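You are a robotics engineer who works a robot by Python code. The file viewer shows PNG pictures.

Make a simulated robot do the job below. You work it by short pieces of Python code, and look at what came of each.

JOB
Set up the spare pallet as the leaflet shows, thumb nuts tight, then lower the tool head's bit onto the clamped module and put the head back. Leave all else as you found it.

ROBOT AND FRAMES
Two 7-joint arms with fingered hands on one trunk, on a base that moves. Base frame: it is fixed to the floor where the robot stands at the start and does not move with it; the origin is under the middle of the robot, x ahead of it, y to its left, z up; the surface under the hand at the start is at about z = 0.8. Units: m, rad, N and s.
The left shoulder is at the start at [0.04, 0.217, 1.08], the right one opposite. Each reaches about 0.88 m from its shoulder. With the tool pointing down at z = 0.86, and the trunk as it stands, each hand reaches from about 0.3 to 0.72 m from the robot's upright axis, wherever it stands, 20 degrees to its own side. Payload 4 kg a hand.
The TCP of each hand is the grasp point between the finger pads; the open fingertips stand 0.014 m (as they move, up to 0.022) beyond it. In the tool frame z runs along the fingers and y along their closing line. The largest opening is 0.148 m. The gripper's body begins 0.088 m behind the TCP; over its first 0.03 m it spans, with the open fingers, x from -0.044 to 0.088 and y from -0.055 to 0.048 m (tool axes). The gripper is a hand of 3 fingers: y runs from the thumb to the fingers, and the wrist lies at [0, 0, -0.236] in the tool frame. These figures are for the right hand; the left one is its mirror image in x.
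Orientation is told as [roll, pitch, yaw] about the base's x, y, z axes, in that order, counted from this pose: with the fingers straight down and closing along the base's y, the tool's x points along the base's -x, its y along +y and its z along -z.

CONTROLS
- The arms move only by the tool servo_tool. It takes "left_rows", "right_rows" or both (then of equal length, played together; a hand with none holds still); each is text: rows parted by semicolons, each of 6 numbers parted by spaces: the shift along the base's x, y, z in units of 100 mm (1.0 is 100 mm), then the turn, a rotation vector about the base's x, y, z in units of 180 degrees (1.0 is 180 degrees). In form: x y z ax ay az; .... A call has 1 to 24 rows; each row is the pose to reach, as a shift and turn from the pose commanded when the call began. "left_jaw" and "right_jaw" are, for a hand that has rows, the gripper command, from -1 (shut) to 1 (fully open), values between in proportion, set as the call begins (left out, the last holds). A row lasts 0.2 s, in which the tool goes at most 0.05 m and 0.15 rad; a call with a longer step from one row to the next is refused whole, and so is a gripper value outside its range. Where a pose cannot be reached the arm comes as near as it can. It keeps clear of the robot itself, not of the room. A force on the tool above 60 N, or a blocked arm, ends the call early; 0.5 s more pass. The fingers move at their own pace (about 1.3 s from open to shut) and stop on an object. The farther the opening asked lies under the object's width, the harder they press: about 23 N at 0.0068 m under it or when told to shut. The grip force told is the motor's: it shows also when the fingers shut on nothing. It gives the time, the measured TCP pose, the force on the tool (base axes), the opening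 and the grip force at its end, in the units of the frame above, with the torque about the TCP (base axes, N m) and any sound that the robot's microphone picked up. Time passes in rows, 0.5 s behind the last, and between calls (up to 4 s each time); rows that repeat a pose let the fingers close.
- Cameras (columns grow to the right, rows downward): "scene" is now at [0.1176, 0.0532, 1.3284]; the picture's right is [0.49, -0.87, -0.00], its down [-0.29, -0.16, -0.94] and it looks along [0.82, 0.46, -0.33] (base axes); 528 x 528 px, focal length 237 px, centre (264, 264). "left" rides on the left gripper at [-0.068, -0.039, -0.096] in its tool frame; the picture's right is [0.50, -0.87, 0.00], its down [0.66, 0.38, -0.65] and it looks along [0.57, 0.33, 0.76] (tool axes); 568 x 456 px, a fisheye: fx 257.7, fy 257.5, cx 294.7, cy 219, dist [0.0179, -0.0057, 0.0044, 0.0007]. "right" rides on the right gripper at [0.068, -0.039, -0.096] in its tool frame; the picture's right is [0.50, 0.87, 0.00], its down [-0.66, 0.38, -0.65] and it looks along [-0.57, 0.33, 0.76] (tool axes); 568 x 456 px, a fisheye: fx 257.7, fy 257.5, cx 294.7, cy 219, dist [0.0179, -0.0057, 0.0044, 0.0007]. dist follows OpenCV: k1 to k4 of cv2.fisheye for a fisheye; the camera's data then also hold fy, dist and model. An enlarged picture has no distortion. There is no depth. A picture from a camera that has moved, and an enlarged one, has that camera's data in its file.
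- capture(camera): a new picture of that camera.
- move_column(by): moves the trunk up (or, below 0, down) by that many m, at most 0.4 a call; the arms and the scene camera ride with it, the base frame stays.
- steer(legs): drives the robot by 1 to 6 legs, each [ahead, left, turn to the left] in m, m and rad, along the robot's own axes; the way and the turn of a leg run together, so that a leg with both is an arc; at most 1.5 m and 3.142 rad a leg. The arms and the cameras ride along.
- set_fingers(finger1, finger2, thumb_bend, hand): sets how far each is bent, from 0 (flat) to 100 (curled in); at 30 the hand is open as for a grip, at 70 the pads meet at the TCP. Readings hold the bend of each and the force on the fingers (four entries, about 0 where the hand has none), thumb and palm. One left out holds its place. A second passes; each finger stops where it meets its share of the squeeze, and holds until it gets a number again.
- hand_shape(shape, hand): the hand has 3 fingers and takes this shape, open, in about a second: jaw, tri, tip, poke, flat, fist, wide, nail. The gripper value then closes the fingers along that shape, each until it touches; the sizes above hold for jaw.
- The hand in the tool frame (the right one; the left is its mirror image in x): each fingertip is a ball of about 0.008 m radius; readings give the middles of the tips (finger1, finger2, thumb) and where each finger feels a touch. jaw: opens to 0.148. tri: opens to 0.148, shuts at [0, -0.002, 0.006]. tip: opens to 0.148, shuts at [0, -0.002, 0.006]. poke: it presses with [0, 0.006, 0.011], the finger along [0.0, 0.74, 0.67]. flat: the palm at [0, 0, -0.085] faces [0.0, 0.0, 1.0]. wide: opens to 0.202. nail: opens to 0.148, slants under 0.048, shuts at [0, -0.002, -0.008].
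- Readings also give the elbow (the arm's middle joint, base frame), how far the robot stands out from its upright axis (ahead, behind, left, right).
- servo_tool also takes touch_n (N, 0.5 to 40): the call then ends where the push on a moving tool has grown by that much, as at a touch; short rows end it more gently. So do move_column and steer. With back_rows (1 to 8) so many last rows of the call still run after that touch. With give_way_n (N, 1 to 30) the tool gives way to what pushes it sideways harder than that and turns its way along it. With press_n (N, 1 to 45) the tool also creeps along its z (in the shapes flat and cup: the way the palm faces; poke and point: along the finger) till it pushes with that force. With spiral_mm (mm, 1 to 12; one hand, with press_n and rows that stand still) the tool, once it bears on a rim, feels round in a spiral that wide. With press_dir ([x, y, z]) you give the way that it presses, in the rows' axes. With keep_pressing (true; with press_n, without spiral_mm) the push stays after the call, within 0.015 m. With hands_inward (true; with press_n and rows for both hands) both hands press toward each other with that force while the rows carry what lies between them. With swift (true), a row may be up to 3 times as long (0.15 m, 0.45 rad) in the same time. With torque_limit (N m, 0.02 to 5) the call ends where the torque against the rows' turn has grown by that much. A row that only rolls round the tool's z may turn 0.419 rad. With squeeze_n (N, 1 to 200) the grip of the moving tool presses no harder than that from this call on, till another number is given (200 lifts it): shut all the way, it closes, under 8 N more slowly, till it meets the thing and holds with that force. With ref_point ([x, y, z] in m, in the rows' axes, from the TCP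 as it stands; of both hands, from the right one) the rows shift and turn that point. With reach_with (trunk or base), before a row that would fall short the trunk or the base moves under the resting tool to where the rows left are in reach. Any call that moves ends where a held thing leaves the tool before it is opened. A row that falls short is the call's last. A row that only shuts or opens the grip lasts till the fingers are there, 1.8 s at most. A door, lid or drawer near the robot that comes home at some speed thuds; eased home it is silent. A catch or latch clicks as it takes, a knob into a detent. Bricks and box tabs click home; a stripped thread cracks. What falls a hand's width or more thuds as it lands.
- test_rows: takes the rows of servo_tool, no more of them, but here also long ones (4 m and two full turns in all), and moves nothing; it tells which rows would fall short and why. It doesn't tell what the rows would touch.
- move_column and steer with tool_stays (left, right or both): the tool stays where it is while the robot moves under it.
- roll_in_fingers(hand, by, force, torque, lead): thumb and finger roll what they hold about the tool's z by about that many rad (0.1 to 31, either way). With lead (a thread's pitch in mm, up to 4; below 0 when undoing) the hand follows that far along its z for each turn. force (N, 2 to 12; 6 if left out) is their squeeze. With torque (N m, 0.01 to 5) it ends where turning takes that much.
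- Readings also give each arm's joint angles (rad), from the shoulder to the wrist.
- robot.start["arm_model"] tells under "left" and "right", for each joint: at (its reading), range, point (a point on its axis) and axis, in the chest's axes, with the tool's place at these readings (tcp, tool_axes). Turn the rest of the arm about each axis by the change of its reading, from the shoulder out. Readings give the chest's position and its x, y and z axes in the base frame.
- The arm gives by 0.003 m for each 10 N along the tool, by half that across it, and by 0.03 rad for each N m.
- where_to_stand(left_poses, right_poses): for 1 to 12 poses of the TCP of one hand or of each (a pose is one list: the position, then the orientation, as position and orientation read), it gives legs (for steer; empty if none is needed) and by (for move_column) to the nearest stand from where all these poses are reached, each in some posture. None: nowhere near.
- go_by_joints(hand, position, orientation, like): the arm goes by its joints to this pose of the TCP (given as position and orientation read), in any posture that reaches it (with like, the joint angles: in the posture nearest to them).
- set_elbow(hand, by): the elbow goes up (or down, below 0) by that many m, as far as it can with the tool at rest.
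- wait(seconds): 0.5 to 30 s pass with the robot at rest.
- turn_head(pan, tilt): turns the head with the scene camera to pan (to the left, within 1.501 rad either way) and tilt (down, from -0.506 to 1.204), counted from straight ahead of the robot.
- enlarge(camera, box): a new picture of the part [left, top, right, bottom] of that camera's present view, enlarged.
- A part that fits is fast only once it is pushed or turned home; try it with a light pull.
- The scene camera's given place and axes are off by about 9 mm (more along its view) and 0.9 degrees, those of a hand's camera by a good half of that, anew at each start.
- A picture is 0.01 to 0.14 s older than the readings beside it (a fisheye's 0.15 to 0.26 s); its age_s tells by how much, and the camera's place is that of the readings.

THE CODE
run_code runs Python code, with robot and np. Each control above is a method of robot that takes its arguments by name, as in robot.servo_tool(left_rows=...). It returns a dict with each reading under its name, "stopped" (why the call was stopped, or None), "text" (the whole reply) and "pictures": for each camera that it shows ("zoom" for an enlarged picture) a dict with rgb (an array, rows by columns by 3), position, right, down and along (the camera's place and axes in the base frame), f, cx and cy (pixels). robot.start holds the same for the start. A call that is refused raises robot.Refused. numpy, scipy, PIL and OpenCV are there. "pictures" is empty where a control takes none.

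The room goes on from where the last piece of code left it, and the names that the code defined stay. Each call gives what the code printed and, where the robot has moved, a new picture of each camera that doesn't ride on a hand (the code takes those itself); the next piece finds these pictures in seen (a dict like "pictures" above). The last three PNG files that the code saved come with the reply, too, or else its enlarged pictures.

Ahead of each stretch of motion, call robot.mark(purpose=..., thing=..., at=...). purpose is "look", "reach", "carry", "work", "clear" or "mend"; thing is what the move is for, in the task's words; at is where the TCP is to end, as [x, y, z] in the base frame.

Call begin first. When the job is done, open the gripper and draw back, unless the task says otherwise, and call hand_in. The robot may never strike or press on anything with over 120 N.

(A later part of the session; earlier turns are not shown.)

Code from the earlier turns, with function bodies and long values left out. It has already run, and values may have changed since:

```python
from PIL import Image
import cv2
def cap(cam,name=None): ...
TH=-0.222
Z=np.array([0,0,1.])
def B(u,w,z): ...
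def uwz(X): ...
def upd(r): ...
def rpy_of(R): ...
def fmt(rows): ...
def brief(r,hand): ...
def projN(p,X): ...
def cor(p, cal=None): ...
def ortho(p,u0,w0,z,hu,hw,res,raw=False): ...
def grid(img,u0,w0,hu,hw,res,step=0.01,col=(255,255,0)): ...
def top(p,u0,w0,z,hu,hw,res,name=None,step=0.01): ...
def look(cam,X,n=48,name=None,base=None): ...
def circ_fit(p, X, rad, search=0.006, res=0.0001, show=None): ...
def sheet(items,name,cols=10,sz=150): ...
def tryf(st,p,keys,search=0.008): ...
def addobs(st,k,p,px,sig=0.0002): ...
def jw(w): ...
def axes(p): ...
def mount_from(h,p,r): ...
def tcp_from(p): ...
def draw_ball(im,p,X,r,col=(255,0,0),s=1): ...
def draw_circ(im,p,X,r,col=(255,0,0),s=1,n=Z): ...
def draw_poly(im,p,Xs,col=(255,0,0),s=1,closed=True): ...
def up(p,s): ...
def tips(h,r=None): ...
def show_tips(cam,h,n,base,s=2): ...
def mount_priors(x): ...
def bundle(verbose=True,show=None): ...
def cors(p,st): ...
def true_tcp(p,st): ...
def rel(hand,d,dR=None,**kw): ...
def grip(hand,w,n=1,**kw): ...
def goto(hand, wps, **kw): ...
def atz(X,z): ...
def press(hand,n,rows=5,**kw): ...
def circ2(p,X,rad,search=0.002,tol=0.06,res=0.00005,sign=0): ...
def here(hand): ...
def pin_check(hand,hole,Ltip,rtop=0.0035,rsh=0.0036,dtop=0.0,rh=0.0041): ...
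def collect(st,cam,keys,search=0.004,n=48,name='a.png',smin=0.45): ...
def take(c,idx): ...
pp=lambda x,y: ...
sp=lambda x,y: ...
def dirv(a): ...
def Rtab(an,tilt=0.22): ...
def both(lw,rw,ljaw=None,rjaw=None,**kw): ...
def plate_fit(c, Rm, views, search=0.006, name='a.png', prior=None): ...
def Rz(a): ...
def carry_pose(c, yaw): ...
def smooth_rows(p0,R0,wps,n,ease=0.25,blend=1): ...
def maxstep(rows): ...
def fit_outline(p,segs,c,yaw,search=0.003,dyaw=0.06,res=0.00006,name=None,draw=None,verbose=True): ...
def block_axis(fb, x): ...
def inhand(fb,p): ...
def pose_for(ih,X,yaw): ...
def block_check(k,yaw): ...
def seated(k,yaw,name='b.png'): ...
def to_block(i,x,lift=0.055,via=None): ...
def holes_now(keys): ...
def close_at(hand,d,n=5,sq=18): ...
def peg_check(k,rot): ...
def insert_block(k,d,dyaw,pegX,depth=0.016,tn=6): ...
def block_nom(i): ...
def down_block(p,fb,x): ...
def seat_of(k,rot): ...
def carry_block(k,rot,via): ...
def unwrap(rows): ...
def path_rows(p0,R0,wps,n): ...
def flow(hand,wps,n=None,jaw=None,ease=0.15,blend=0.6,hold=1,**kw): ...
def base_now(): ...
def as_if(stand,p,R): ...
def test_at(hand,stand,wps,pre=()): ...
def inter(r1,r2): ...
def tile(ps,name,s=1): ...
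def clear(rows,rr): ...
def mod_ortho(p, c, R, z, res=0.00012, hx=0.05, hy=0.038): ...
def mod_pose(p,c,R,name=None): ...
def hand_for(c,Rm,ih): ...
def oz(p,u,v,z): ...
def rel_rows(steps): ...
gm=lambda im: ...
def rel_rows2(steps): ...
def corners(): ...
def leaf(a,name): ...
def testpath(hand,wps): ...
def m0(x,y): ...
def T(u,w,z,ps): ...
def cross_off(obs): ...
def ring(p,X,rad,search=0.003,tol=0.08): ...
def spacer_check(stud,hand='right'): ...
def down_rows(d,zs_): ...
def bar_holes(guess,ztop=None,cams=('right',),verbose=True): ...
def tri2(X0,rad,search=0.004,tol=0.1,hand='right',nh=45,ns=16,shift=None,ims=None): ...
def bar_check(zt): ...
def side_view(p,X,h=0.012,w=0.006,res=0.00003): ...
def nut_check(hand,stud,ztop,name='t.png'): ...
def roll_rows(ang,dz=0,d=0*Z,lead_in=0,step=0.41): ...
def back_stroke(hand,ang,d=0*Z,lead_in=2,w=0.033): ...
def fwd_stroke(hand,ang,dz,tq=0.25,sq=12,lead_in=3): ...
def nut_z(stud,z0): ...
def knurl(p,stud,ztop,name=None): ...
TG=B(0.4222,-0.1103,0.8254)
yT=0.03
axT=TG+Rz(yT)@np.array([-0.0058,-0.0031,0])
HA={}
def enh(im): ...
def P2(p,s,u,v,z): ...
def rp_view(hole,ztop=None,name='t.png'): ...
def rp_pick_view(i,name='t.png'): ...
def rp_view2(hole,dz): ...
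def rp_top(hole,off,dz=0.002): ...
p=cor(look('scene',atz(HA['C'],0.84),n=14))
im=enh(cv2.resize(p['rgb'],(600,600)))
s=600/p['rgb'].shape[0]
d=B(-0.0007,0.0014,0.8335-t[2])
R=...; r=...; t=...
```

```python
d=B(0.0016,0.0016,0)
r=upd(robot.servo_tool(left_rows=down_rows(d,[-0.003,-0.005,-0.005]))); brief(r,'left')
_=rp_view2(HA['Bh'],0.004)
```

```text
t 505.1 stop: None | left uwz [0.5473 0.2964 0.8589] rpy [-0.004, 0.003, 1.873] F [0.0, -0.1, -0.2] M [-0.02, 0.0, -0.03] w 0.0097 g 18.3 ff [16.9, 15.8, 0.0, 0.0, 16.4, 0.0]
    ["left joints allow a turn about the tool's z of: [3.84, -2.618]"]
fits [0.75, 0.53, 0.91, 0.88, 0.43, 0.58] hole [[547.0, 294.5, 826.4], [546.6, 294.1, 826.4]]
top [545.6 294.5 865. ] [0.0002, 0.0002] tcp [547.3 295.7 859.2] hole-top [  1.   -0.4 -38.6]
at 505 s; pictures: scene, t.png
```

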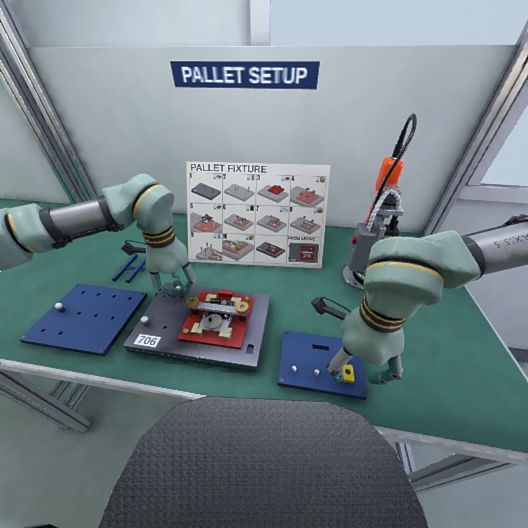

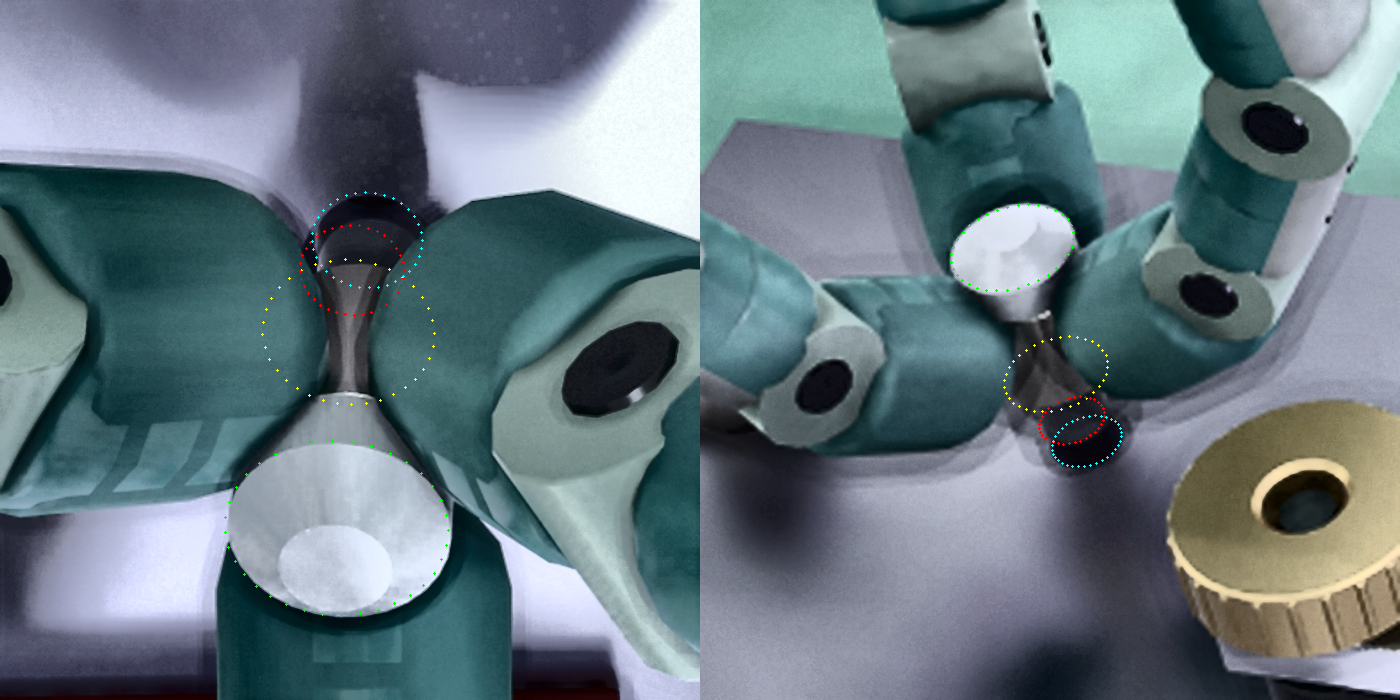

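```python
d=B(0.0003,-0.0001,0)
r=upd(robot.servo_tool(left_rows=down_rows(d,[-0.002,-0.004,-0.006,-0.008,-0.010,-0.011]),touch_n=5)); brief(r,'left')
rp_top(HA['Bh'],B(-0.0004,-0.0004,0),dz=0.006)
```

```text
t 507.0 stop: stopped in row 6 (left hand): the force on the tool changed by as much as was asked; the commanded pose now lies on the row's line, as far along as the tool got | left uwz [0.5474 0.2956 0.8507] rpy [-0.003, 0.003, 1.873] F [-0.3, -1.2, 1.8] M [-0.02, 0.01, 0.0] w 0.0102 g 18.2 ff [17.7, 16.8, 0.1, 0.0, 17.0, 0.1]
    ["left joints allow a turn about the tool's z of: [3.84, -2.618]", "stopped in row 6 (left hand): the force on the tool changed by as much as was asked; the commanded pose now lies on the row's line, as far along as the tool got"]
top [546.4 294.4 857.2] [0.0002, 0.0002] tcp [547.5 295.3 851.1] hole-top [  0.1  -0.3 -30.8]
at 507 s; pictures: scene, 1755_zoom.png, 1757_zoom.png
```

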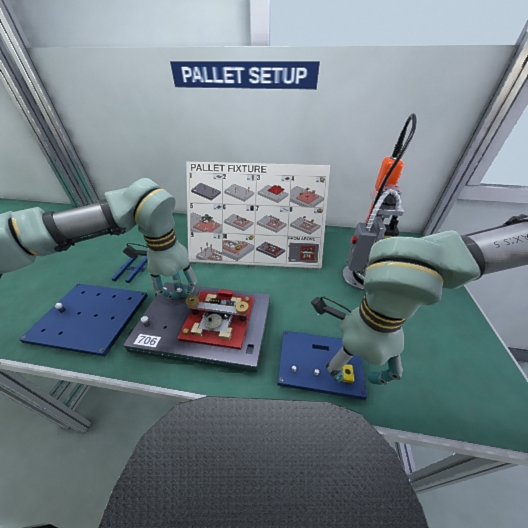

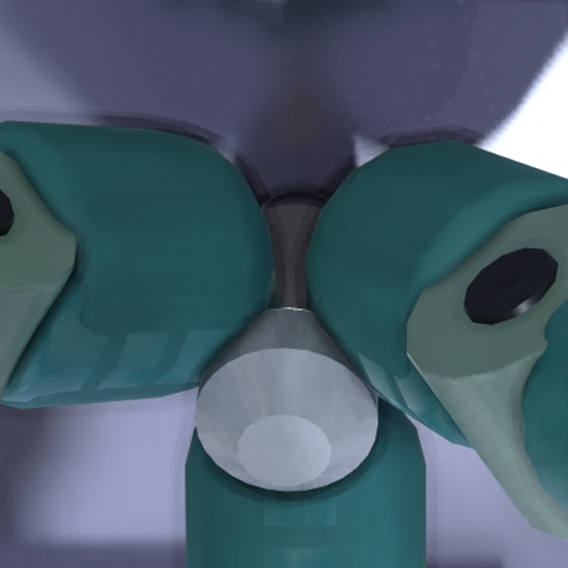

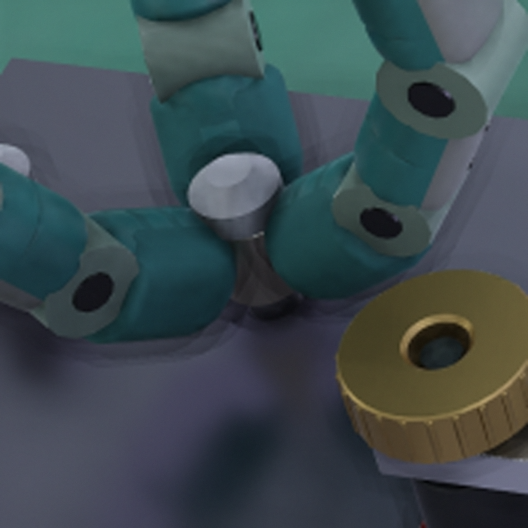

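```python
robot.mark(purpose="work",thing="rest pin",at=list(B(0.5475,0.295,0.845)))
r=press('left',14,6)
rp_top(HA['Bh'],B(-0.0004,-0.0004,0),dz=0.007)
```

```text
t 508.5 stop: None | left uwz [0.5479 0.2975 0.8453] rpy [-0.007, 0.007, 1.872] F [-1.4, -2.2, 8.3] M [-0.02, 0.02, 0.01] w 0.0107 g 18.0 ff [18.7, 18.1, 0.1, 0.1, 17.1, 0.0]
    ["left joints allow a turn about the tool's z of: [3.84, -2.618]", 'heard: snap']
   cam-tcp [548.7 296.7 845.5] [-0.0067  0.0063  2.0947] meanF [-1.06, -0.22, 7.99]
top [548.2 294.8 851.2] [0.0004, 0.0004] tcp [548.7 296.7 845.5] hole-top [ -1.6  -0.7 -24.8]
at 508 s; pictures: scene, 1763_zoom.png, 1765_zoom.png
```

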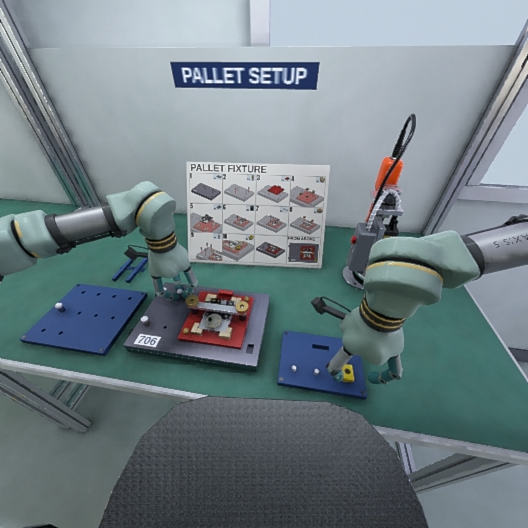

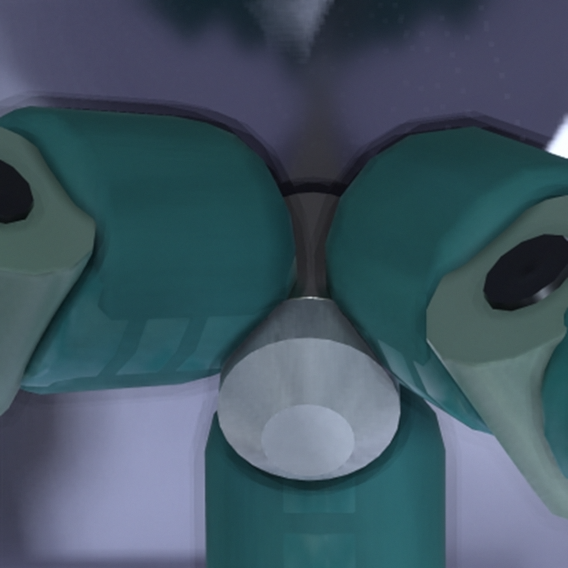

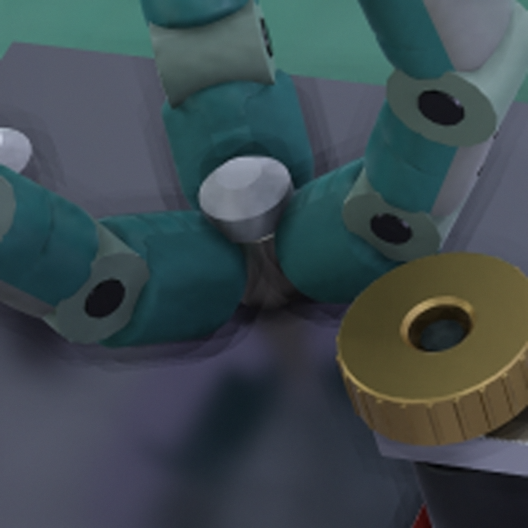

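```python
robot.mark(purpose="clear",thing="rest pin",at=list(B(0.548,0.296,0.885)))
r=grip('left',0.026)
t,R=here('left')
robot.mark(purpose="reach",thing="rest pin",at=list(B(0.465,0.5778,0.835)))
r=flow('left',[(t+0.042*Z,R),T(495,470,895,120),T(465,577.5,880,120),T(465,577.5,860,120)],n=10,hold=2)
A=rp_pick_view(3)
def seat_view(hole,name='a.png'):
    p=cor(look('scene',atz(hole,0.84),n=14)); 
    im=enh(cv2.resize(p['rgb'],(600,600))); s=600/p['rgb'].shape[0]
    for Xc,rr_,col in ((atz(hole,0.8484),0.0069,(0,255,0)),(hole,0.006,(255,0,0))):
        for x in projN(p,np.array([Xc+rr_*dirv(x) for x in np.linspace(0,6.283,37)]))*s: cv2.circle(im,(int(x[0]),int(x[1])),1,col,-1)
    Image.fromarray(im).save(name)
seat_view(HA['Bh'])
```

```text
t 510.4 stop: None | left uwz [0.5479 0.2977 0.8453] rpy [-0.005, 0.003, 1.874] F [-0.1, 0.4, -0.1] M [-0.01, 0.02, 0.0] w 0.0256 g 0.0 ff [0.1, 0.0, 0.1, 0.1, 0.0, 0.1]
    ["left joints allow a turn about the tool's z of: [3.84, -2.618]"]
   tips [[-0.0177, 0.0096, 0.006], [0.0175, 0.0119, 0.0057], [-0.0007, -0.0192, 0.0064]]
t 513.8 stop: None | left uwz [0.464  0.576  0.8565] rpy [0.0, -0.003, 1.871] F [-0.8, -1.0, 0.2] M [-0.01, 0.0, 0.01] w 0.0254 g 0.1 ff [0.1, 0.0, 0.0, 0.0, 0.1, 0.0]
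    ["left joints allow a turn about the tool's z of: [2.967, -3.142]"]
   rows 10 cam-tcp [464.8 576.  855.9] aim [465.  577.5 860. ]
[(0.94, [466.3, 579.2, 834.5]), (0.48, [464.9, 577.3, 834.5])] tcp [464.8 576.  855.9]
at 514 s; pictures: scene, t.png, a.png
```

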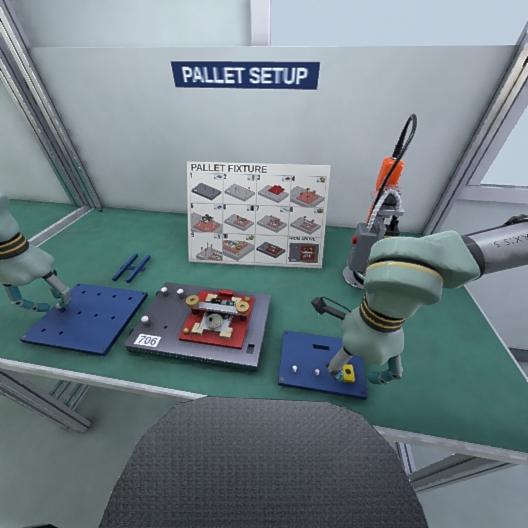

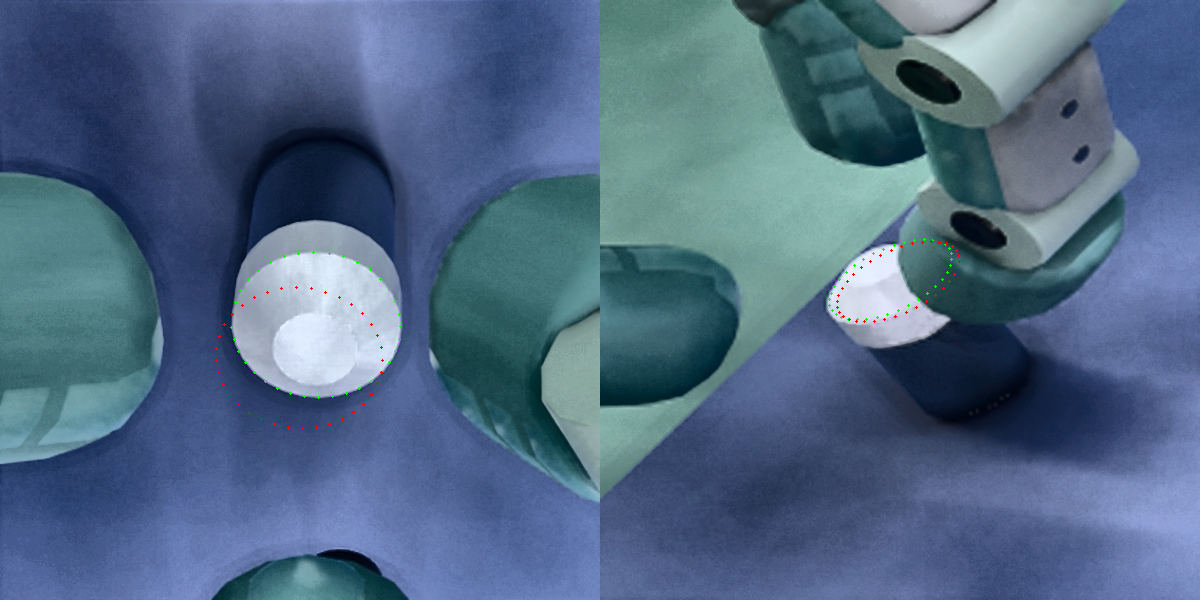

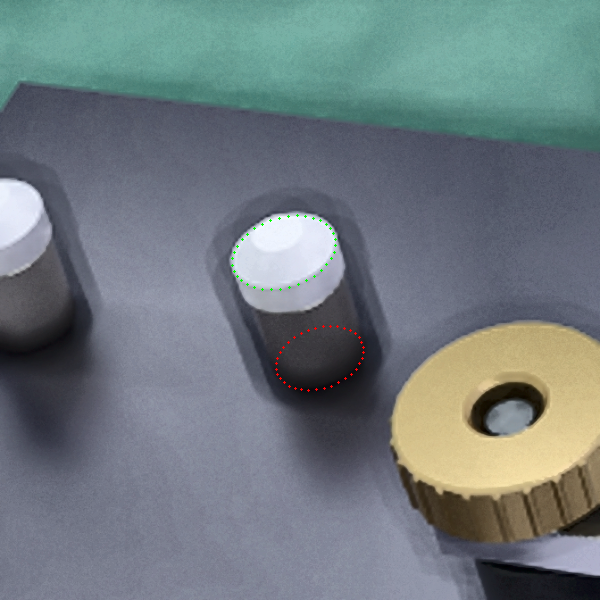

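```python
import builtins
for k,v in list(globals().items()):
    if k.startswith('_'): continue
    try:
        if isinstance(v,np.ndarray) and v.shape==(3,):
            q=uwz(v)*1e3
            if 420<q[0]<470 and 210<q[1]<260: print(k,q.round(1))
        elif isinstance(v,(list,tuple,dict)) and len(v)<12:
            it=v.items() if isinstance(v,dict) else enumerate(v)
            for kk,x in it:
                if isinstance(x,np.ndarray) and x.shape==(3,):
                    q=uwz(x)*1e3
                    if 420<q[0]<470 and 210<q[1]<260: print(k,kk,q.round(1))
    except Exception as e: pass
p=cor(look('scene',B(0.45,0.26,0.835),n=36)); Image.fromarray(enh(cv2.resize(p['rgb'],(900,900)))).save('t.png'); P_bp=p
```

```text
tE [444.1 232.7 863. ]
fs X [443.8 232.5 847.9]
HQ FL [448.8 212.8 834.4]
at 514 s; pictures: t.png
```

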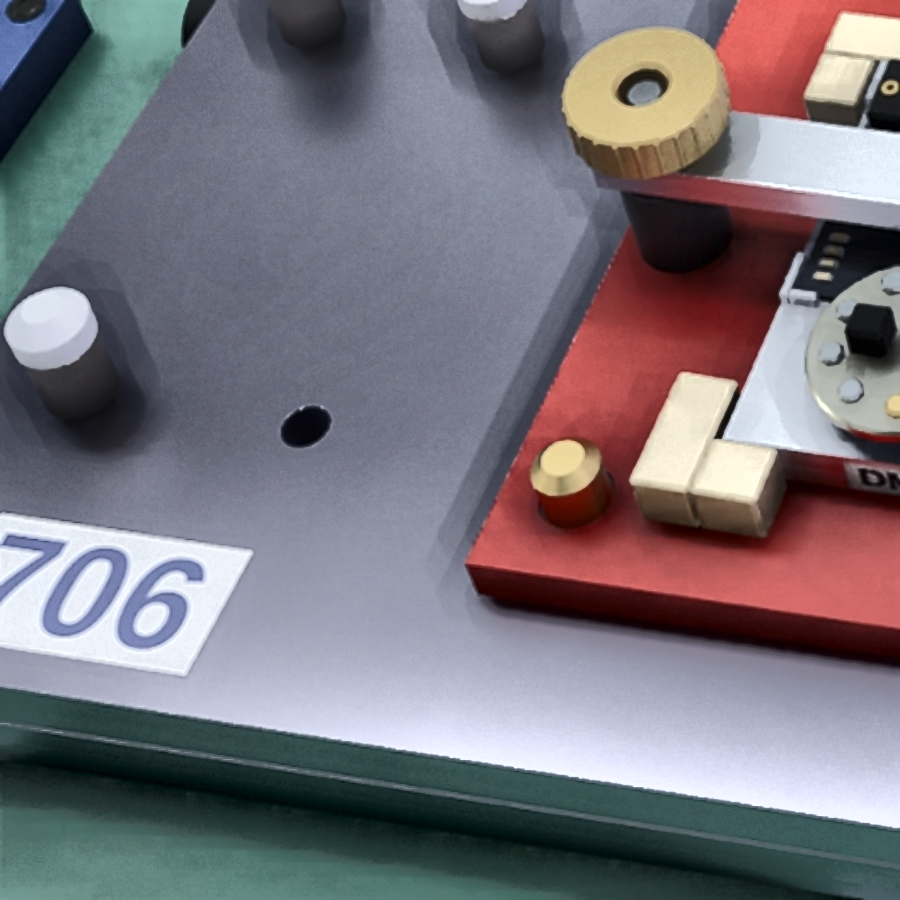

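```python
t,R=here('left')
d=B(0.0011,0.0022,0.8340-t[2])
r=upd(robot.servo_tool(left_rows=fmt([list(B(0.0011,0.0022,-0.009)*10)+[0,0,0],list(d*10)+[0,0,0]]))); brief(r,'left'); print((uwz(here('left')[0])*1e3).round(1))
r=close_at('left',[0,0,0],n=5,sq=18); print((uwz(here('left')[0])*1e3).round(1))
if 0.007<r['left_gripper_width']<0.016:
    robot.mark(purpose="carry",thing="rest pin",at=list(B(0.4549,0.293,0.848)))
    t,R=here('left')
    r=flow('left',[(t+0.012*Z,R),(t+0.045*Z,R),T(460,420,898,124),T(456,310,898,128),T(456,293.8,888,128),T(456,293.8,861,128)],n=12,hold=3)
    _=rp_view2(HA['D'],0.005)
```

```text
t 514.5 stop: None | left uwz [0.4659 0.5792 0.8341] rpy [0.0, -0.003, 1.871] F [-0.5, -0.7, -0.6] M [-0.01, -0.05, -0.03] w 0.0254 g 0.0 ff [0.1, 0.0, 0.1, 0.0, 0.1, 0.1]
    ["left joints allow a turn about the tool's z of: [3.142, -3.316]"]
[466.  578.5 833.5]
t 516.5 stop: None | left uwz [0.4659 0.579  0.8342] rpy [0.0, -0.003, 1.871] F [-0.2, 0.4, 0.1] M [-0.01, 0.0, 0.0] w 0.0093 g 12.1 ff [11.4, 11.2, 0.1, 0.0, 11.9, 0.1]
    ["left joints allow a turn about the tool's z of: [3.142, -3.316]"]
[[-0.007, 0.0039, 0.0051], [0.0048, 0.004, 0.0051], [-0.0001, -0.0063, 0.0052]]
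[465.9 578.2 833.6]
t 520.4 stop: None | left uwz [0.4571 0.2945 0.8609] rpy [0.002, -0.001, 2.018] F [0.5, 0.3, 0.4] M [-0.02, 0.03, 0.01] w 0.0093 g 12.5 ff [11.5, 11.0, 0.0, 0.1, 12.3, 0.0]
    ["left joints allow a turn about the tool's z of: [4.189, -2.443]"]
   rows 12 cam-tcp [457.2 294.5 861.4] aim [456.  293.8 861. ]
fits [0.74, 0.65, 0.9, 0.92, 0.52, 0.7] hole [[455.2, 293.6, 826.4], [455.0, 293.2, 826.4]]
top [455.8 294.5 866.8] [0.0001, 0.0001] tcp [457.2 294.5 861.4] hole-top [ -0.7  -1.3 -40.4]
at 520 s; pictures: scene, t.png
```

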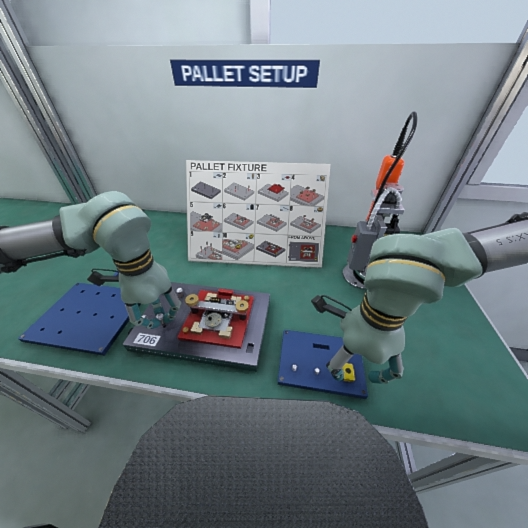

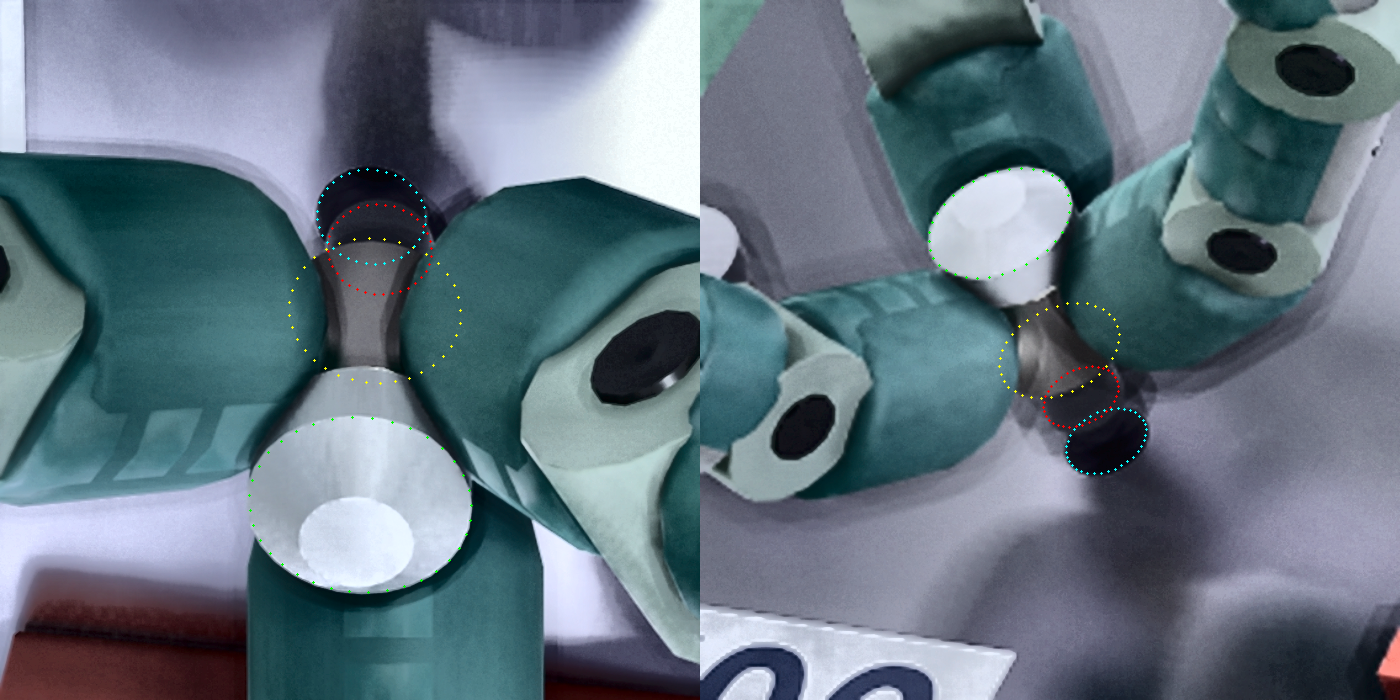

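```python
d=B(-0.0007,-0.0011,0)
r=upd(robot.servo_tool(left_rows=down_rows(d,[-0.001,-0.003,-0.005,-0.007,-0.009,-0.011,-0.012]),touch_n=5)); brief(r,'left')
rp_top(HA['D'],B(-0.0002,-0.0004,0),dz=0.006)
```

```text
t 522.6 stop: stopped in row 7 (left hand): the force on the tool changed by as much as was asked; the commanded pose now lies on the row's line, as far along as the tool got | left uwz [0.4563 0.293  0.8519] rpy [0.002, -0.001, 2.018] F [2.0, -0.5, -0.6] M [-0.01, -0.05, 0.01] w 0.0088 g 18.6 ff [15.9, 15.7, 0.0, 0.0, 17.0, 0.0]
    ["left joints allow a turn about the tool's z of: [4.189, -2.443]", "stopped in row 7 (left hand): the force on the tool changed by as much as was asked; the commanded pose now lies on the row's line, as far along as the tool got"]
top [454.  292.6 857.6] [0.0004, 0.0004] tcp [456.3 292.5 851.9] hole-top [  0.9   0.5 -31.2]
at 523 s; pictures: scene, 1801_zoom.png, 1803_zoom.png
```

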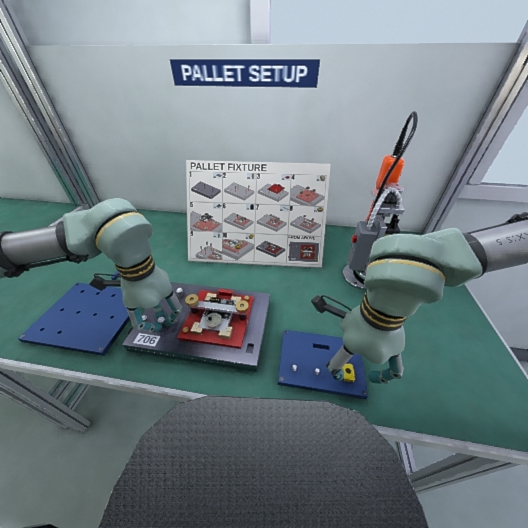

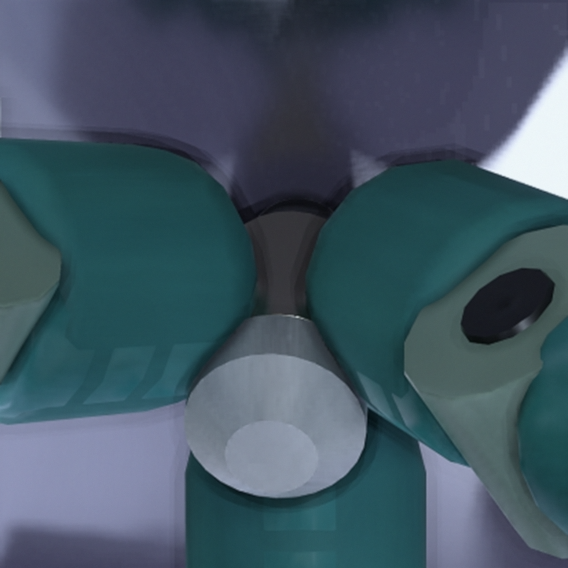

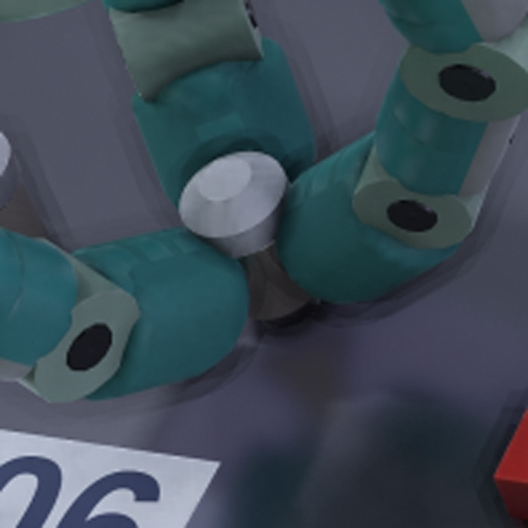

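```python
robot.mark(purpose="work",thing="rest pin",at=list(B(0.4567,0.293,0.846)))
d=B(0.0005,0.0002,0)
r=upd(robot.servo_tool(left_rows=fmt([list(d*10)+[0,0,0]]*6),press_n=14)); brief(r,'left')
rp_top(HA['D'],B(-0.0002,-0.0004,0),dz=0.007)
```

```text
t 524.4 stop: None | left uwz [0.4555 0.2935 0.8469] rpy [-0.002, 0.003, 2.02] F [2.5, 1.2, 11.2] M [0.0, 0.0, 0.0] w 0.009 g 18.4 ff [17.3, 16.5, 0.0, 0.0, 19.4, 0.1]
    ["left joints allow a turn about the tool's z of: [4.189, -2.443]", 'heard: snap']
top [454.2 293.3 850.8] [0.0004, 0.0004] tcp [455.6 293.1 845.3] hole-top [  0.7  -0.3 -24.4]
at 524 s; pictures: scene, 1808_zoom.png, 1810_zoom.png
```

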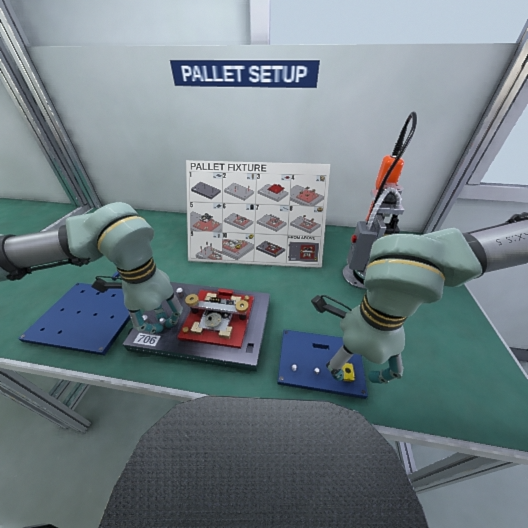

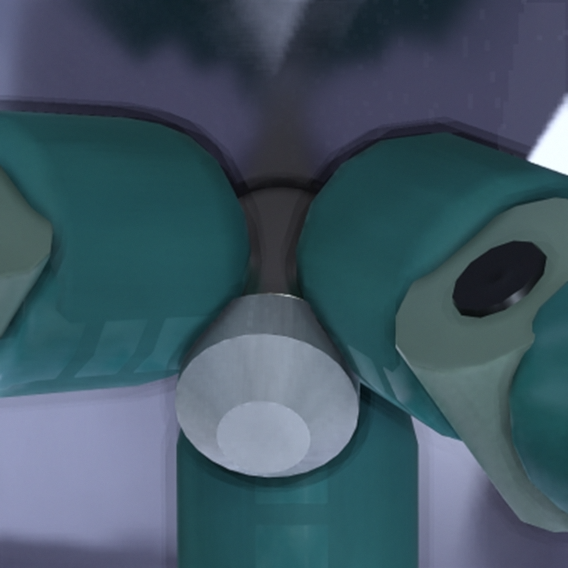

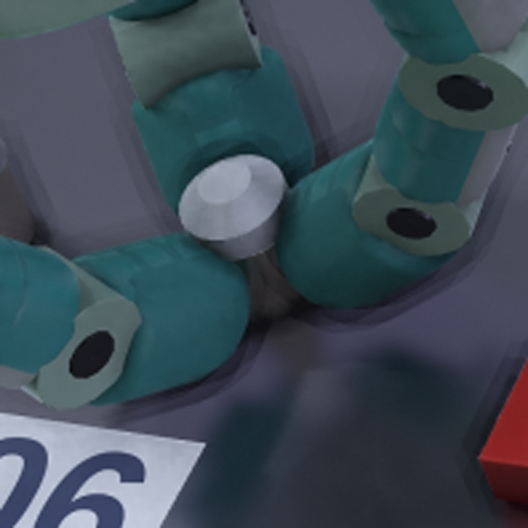

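```python
robot.mark(purpose="clear",thing="rest pin",at=list(B(0.545,0.420,0.960)))
r=grip('left',0.023)
t,R=here('left')
r=upd(robot.servo_tool(left_rows=down_rows(np.zeros(3),[0.02,0.052]))); brief(r,'left')
r=flow('left',[T(470,315,935,128),T(545,420,965,128)],jaw=1,hold=1)
seat_view(HA['D'])
p=cap('left','t.png')
```

```text
t 526.8 stop: None | left uwz [0.4553 0.294  0.847 ] rpy [-0.001, 0.001, 2.02] F [-1.0, 0.4, -0.5] M [-0.02, 0.01, 0.04] w 0.0228 g 0.1 ff [0.1, 0.0, 0.0, 0.0, 0.0, 0.0]
    ["left joints allow a turn about the tool's z of: [4.189, -2.443]"]
   tips [[-0.0169, 0.0095, 0.0054], [0.0161, 0.0093, 0.007], [0.0, -0.0194, 0.0061]]
t 527.8 stop: None | left uwz [0.454  0.2946 0.8925] rpy [0.003, 0.0, 2.009] F [0.6, -0.6, -1.3] M [-0.04, 0.02, -0.01] w 0.0234 g 0.1 ff [0.0, 0.0, 0.0, 0.0, 0.0, 0.0]
    ["left joints allow a turn about the tool's z of: [4.189, -2.443]"]
t 529.2 stop: None | left uwz [0.5472 0.4195 0.9638] rpy [0.002, 0.004, 2.019] F [0.7, 0.4, 0.2] M [0.0, -0.01, -0.03] w 0.1474 g 0.1 ff [0.1, 0.1, 0.0, 0.0, 0.0, 0.1]
    ["left joints allow a turn about the tool's z of: [3.491, -2.967]"]
   rows 5 cam-tcp [547.4 419.3 964.2] aim [545. 420. 965.]
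at 529 s; pictures: scene, a.png, t.png
```

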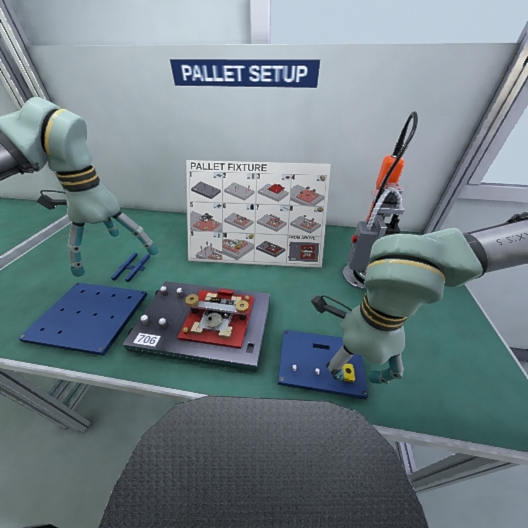

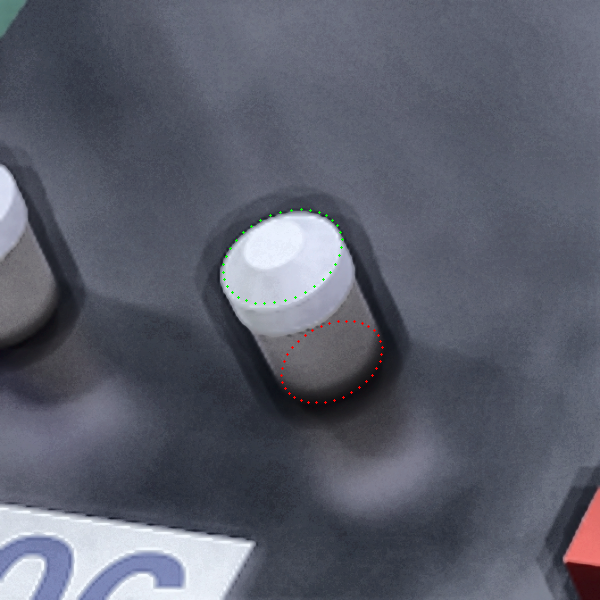

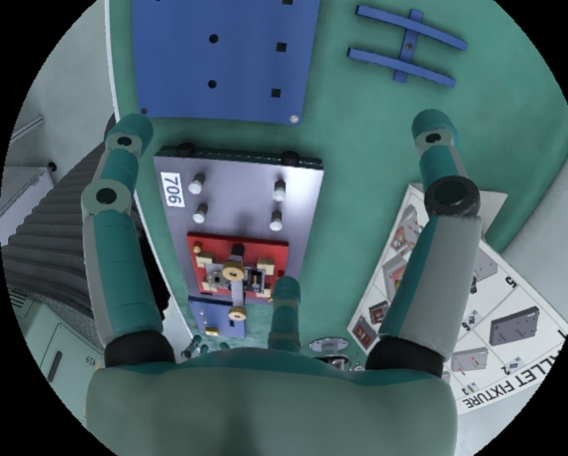

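```python
t,R=here('right'); print((uwz(t)*1e3).round(1),np.degrees(rpy_of(R)-[0,0,TH]).round(2), (uwz(TG)*1e3).round(1),(uwz(axT)*1e3).round(1),yT)
ph=cor(look('right',TG,n=70)); ps=cor(look('scene',TG,n=16))
def rect(c,a,b,yaw,n=12):
    e1=dirv(yaw);e2=dirv(yaw+np.pi/2); cs=[c+e1*a*i+e2*b*j for i,j in ((1,1),(-1,1),(-1,-1),(1,-1),(1,1))]
    return np.array([cs[k]+(cs[k+1]-cs[k])*s for k in range(4) for s in np.linspace(0,1,n,endpoint=False)])
def overlay(ps_,sets,name='t.png',S=700,e=True):
    ims=[]
    for p in ps_:
        s=S/p['rgb'].shape[0]; im=cv2.resize(p['rgb'],(int(p['rgb'].shape[1]*s),S)); im=enh(im) if e else im
        for P,col in sets:
            for x in projN(p,np.array(P))*s:
                if np.all(np.abs(x)<1e4): cv2.circle(im,(int(x[0]),int(x[1])),1,col,-1)
        ims.append(im)
    Image.fromarray(np.hstack(ims)).save(name)
overlay((ph,ps),[(rect(atz(TG,0.8254),0.016,0.011,yT),(255,0,0)),([atz(t,0.8254)],(0,255,255))])
```

```text
[ 418.5 -113.4  860.9] [  -0.1     0.14 -143.42] [ 422.2 -110.3  825.4] [ 416.5 -113.6  825.4] 0.03
at 529 s; pictures: t.png
```

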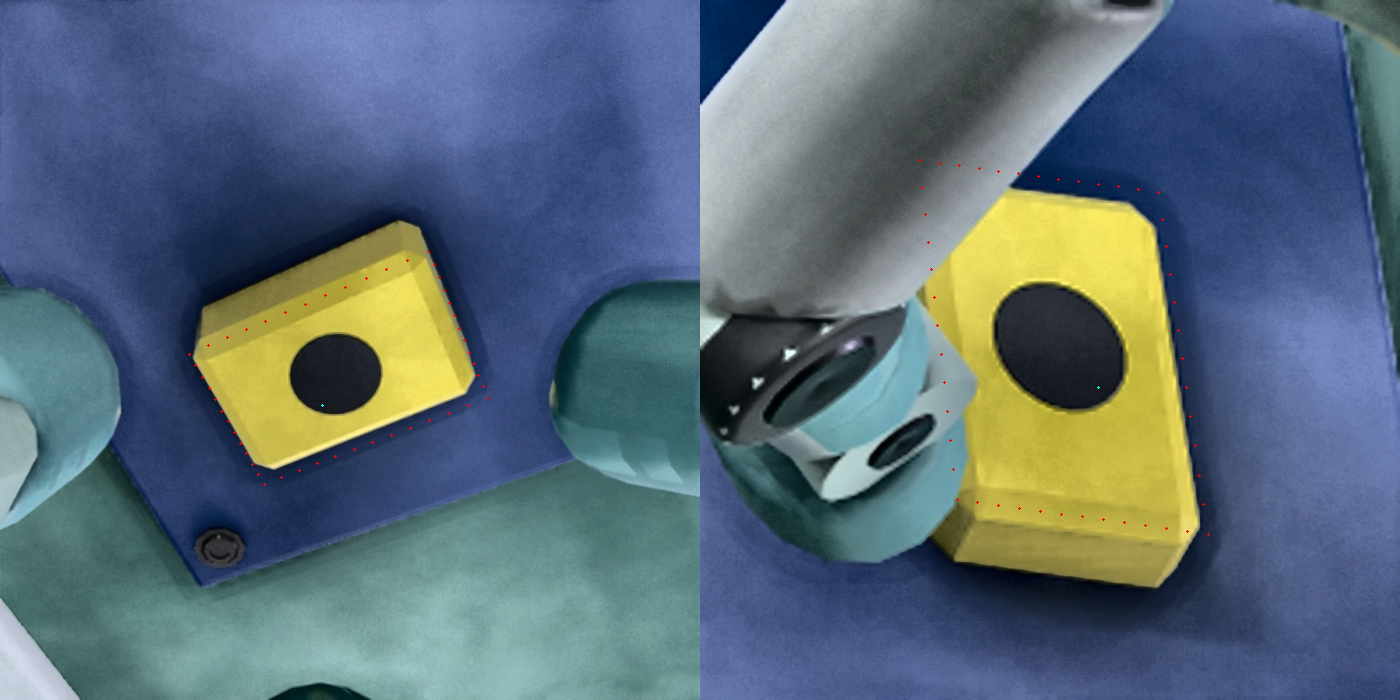

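```python
for rr_ in (0.0052,0.0055,0.0058):
    A=[circ2(p,atz(TG,0.8254),rr_,search=0.003,tol=0.05) for p in (ph,ps)]
    print(rr_,[(round(a['s'],2),(uwz(a['X'])*1e3).round(1).tolist()) for a in A])
A=[circ2(p,atz(TG,0.8254),0.0055,search=0.003,tol=0.05) for p in (ph,ps)]
t,R=here('right'); aim=atz(A[0]['X']+B(-0.0057,-0.0036,0),0.8296); d=aim-t; print((uwz(d)*1e3).round(1))
robot.mark(purpose="reach",thing="tag",at=list(aim))
rows=[list((atz(d,0)+z*Z)*10)+[0,0,0] for z in (-0.012,-0.024,d[2],d[2])]
r=upd(robot.servo_tool(right_rows=fmt(rows))); brief(r,'right')
t,R=here('right'); print((uwz(t)*1e3).round(1))
ph=cor(look('right',TG,n=90)); ps=cor(look('scene',TG,n=20))
a=circ2(ph,atz(TG,0.8254),0.0055,search=0.003,tol=0.05); print('tag',(uwz(a['X'])*1e3).round(1),'tcp-tag',(uwz(t-a['X'])*1e3).round(1))
overlay((ph,ps),[(rect(atz(TG,0.8254),0.016,0.011,yT),(255,0,0)),([atz(t,0.8254)],(0,255,255))])
```

```text
0.0052 [(0.91, [421.7, -109.9, 825.4]), (0.77, [421.8, -110.2, 825.4])]
0.0055 [(0.97, [421.7, -109.9, 825.4]), (0.94, [421.8, -110.2, 825.4])]
0.0058 [(0.97, [421.7, -109.9, 825.4]), (0.96, [421.8, -110.2, 825.4])]
[ -2.5  -0.1 -31.3]
t 530.3 stop: None | right uwz [ 0.4159 -0.1136  0.8305] rpy [0.0, 0.002, -2.725] F [-0.3, -0.3, 0.0] M [0.04, -0.02, 0.03] w 0.0536 g 0.1 ff [0.0, 0.1, 0.0, 0.0, 0.0, 0.1]
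    ["right joints allow a turn about the tool's z of: [4.538, -2.269]"]
[ 415.5 -113.2  829.9]
tag [ 421.6 -108.7  825.4] tcp-tag [-6.1 -4.6  4.5]
at 530 s; pictures: scene, t.png
```

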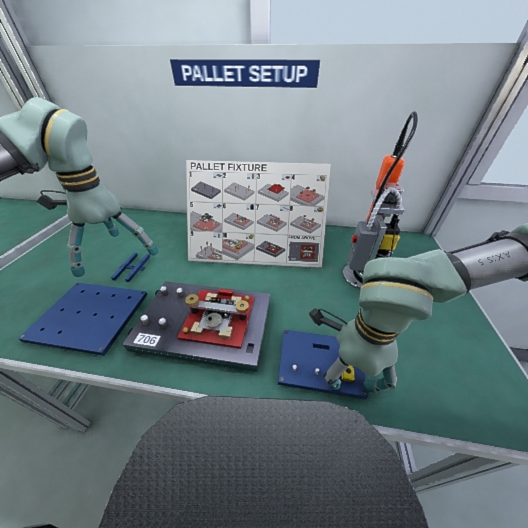

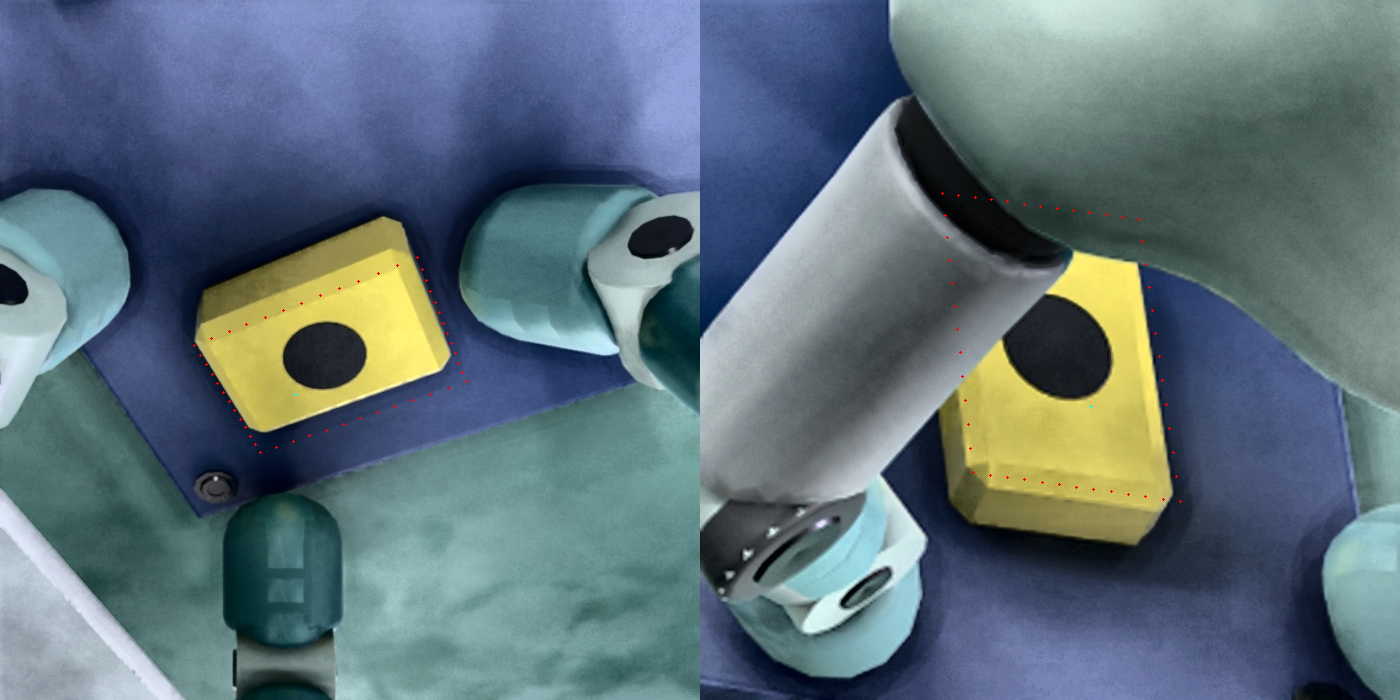

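```python
r=close_at('right',B(0.0003,0.0002,-0.001),n=10,sq=12); print(r['right_fingertips'])
t,R=here('right'); print((uwz(t)*1e3).round(1))
ph=cor(look('right',TG,n=90)); ps=cor(look('scene',TG,n=20))
a=circ2(ph,atz(TG,0.8254),0.0055,search=0.004,tol=0.05); print('tag',(uwz(a['X'])*1e3).round(1),'tcp-tag',(uwz(t-a['X'])*1e3).round(1))
overlay((ph,ps),[(rect(atz(TG,0.8254),0.016,0.011,yT),(255,0,0)),([atz(t,0.8254)],(0,255,255))])
```

```text
t 532.7 stop: None | right uwz [ 0.4162 -0.1144  0.8295] rpy [0.0, 0.002, -2.725] F [0.0, -0.1, 0.9] M [-0.02, -0.02, -0.03] w 0.0308 g 8.9 ff [6.8, 7.4, 0.0, 0.1, 8.2, 0.0]
    ["right joints allow a turn about the tool's z of: [4.538, -2.269]"]
[[0.0189, 0.0102, 0.0054], [-0.0108, 0.0042, 0.0051], [-0.0008, -0.0164, 0.0047]]
[[0.0239, 0.0138, 0.0041], [-0.0122, 0.0077, 0.0044], [-0.0005, -0.022, 0.0058]]
[ 416.2 -113.6  829.7]
tag [ 421.1 -111.7  825.4] tcp-tag [-4.9 -1.9  4.3]
at 533 s; pictures: scene, t.png
```

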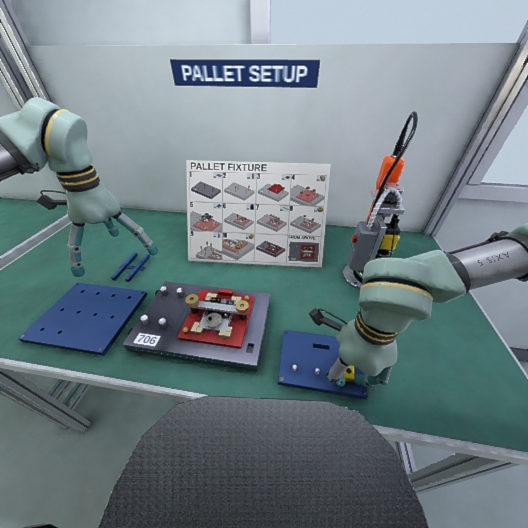

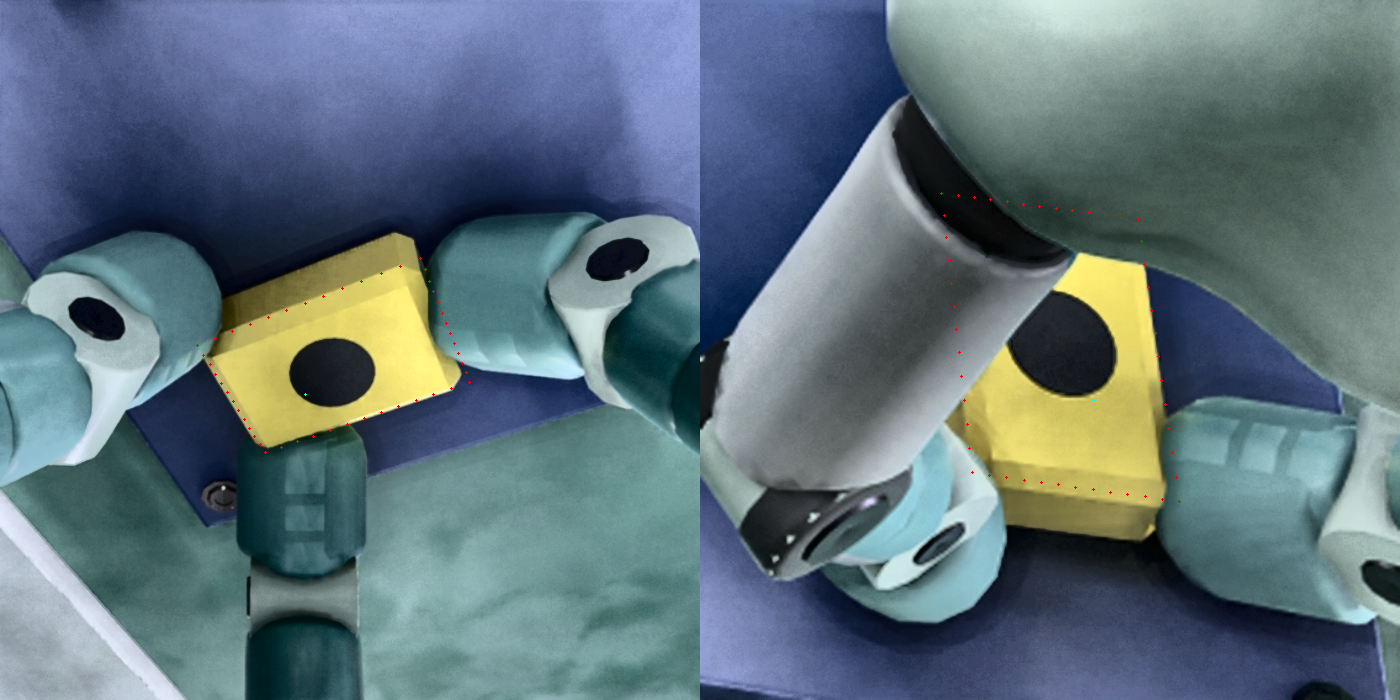

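```python
robot.mark(purpose="carry",thing="tag",at=list(B(0.4295,0.085,0.845)))
r=upd(robot.servo_tool(right_rows=down_rows(np.zeros(3),[0.0,0.004,0.012,0.024,0.036,0.036]))); brief(r,'right'); print(r['right_touch'],r['right_fingertips'])
t,R=here('right'); print((uwz(t)*1e3).round(1))
X0=t+B(0.005,0.002,-0.004)
ph=cor(look('right',X0-0.008*Z,n=90)); ps=cor(look('scene',X0-0.008*Z,n=22)); pl=cor(look('left',X0-0.008*Z,n=24))
A=[circ2(p,X0,0.0056,search=0.004,tol=0.05) for p in (ph,ps)]; print([(round(a['s'],2),(uwz(a['X'])*1e3).round(1).tolist()) for a in A])
overlay((ph,ps),[(rect(A[0]['X'],0.016,0.011,yT),(255,0,0))])
```

```text
t 534.3 stop: None | right uwz [ 0.416  -0.1136  0.8656] rpy [0.0, 0.002, -2.725] F [0.3, 0.4, -0.3] M [-0.01, 0.0, -0.01] w 0.0302 g 8.5 ff [6.1, 6.6, 0.0, 0.0, 7.8, 0.1]
    ["right joints allow a turn about the tool's z of: [4.538, -2.094]"]
[[0.0188, 0.0101, 0.0055], [-0.0097, 0.0033, 0.005], [-0.0013, -0.0169, 0.0055]] [[0.0239, 0.0138, 0.0041], [-0.0122, 0.0077, 0.0044], [0.0001, -0.0231, 0.0058]]
[ 415.3 -113.   865.7]
[(0.96, [419.6, -110.5, 861.7]), (0.86, [421.3, -110.6, 861.7])]
at 534 s; pictures: scene, t.png
```

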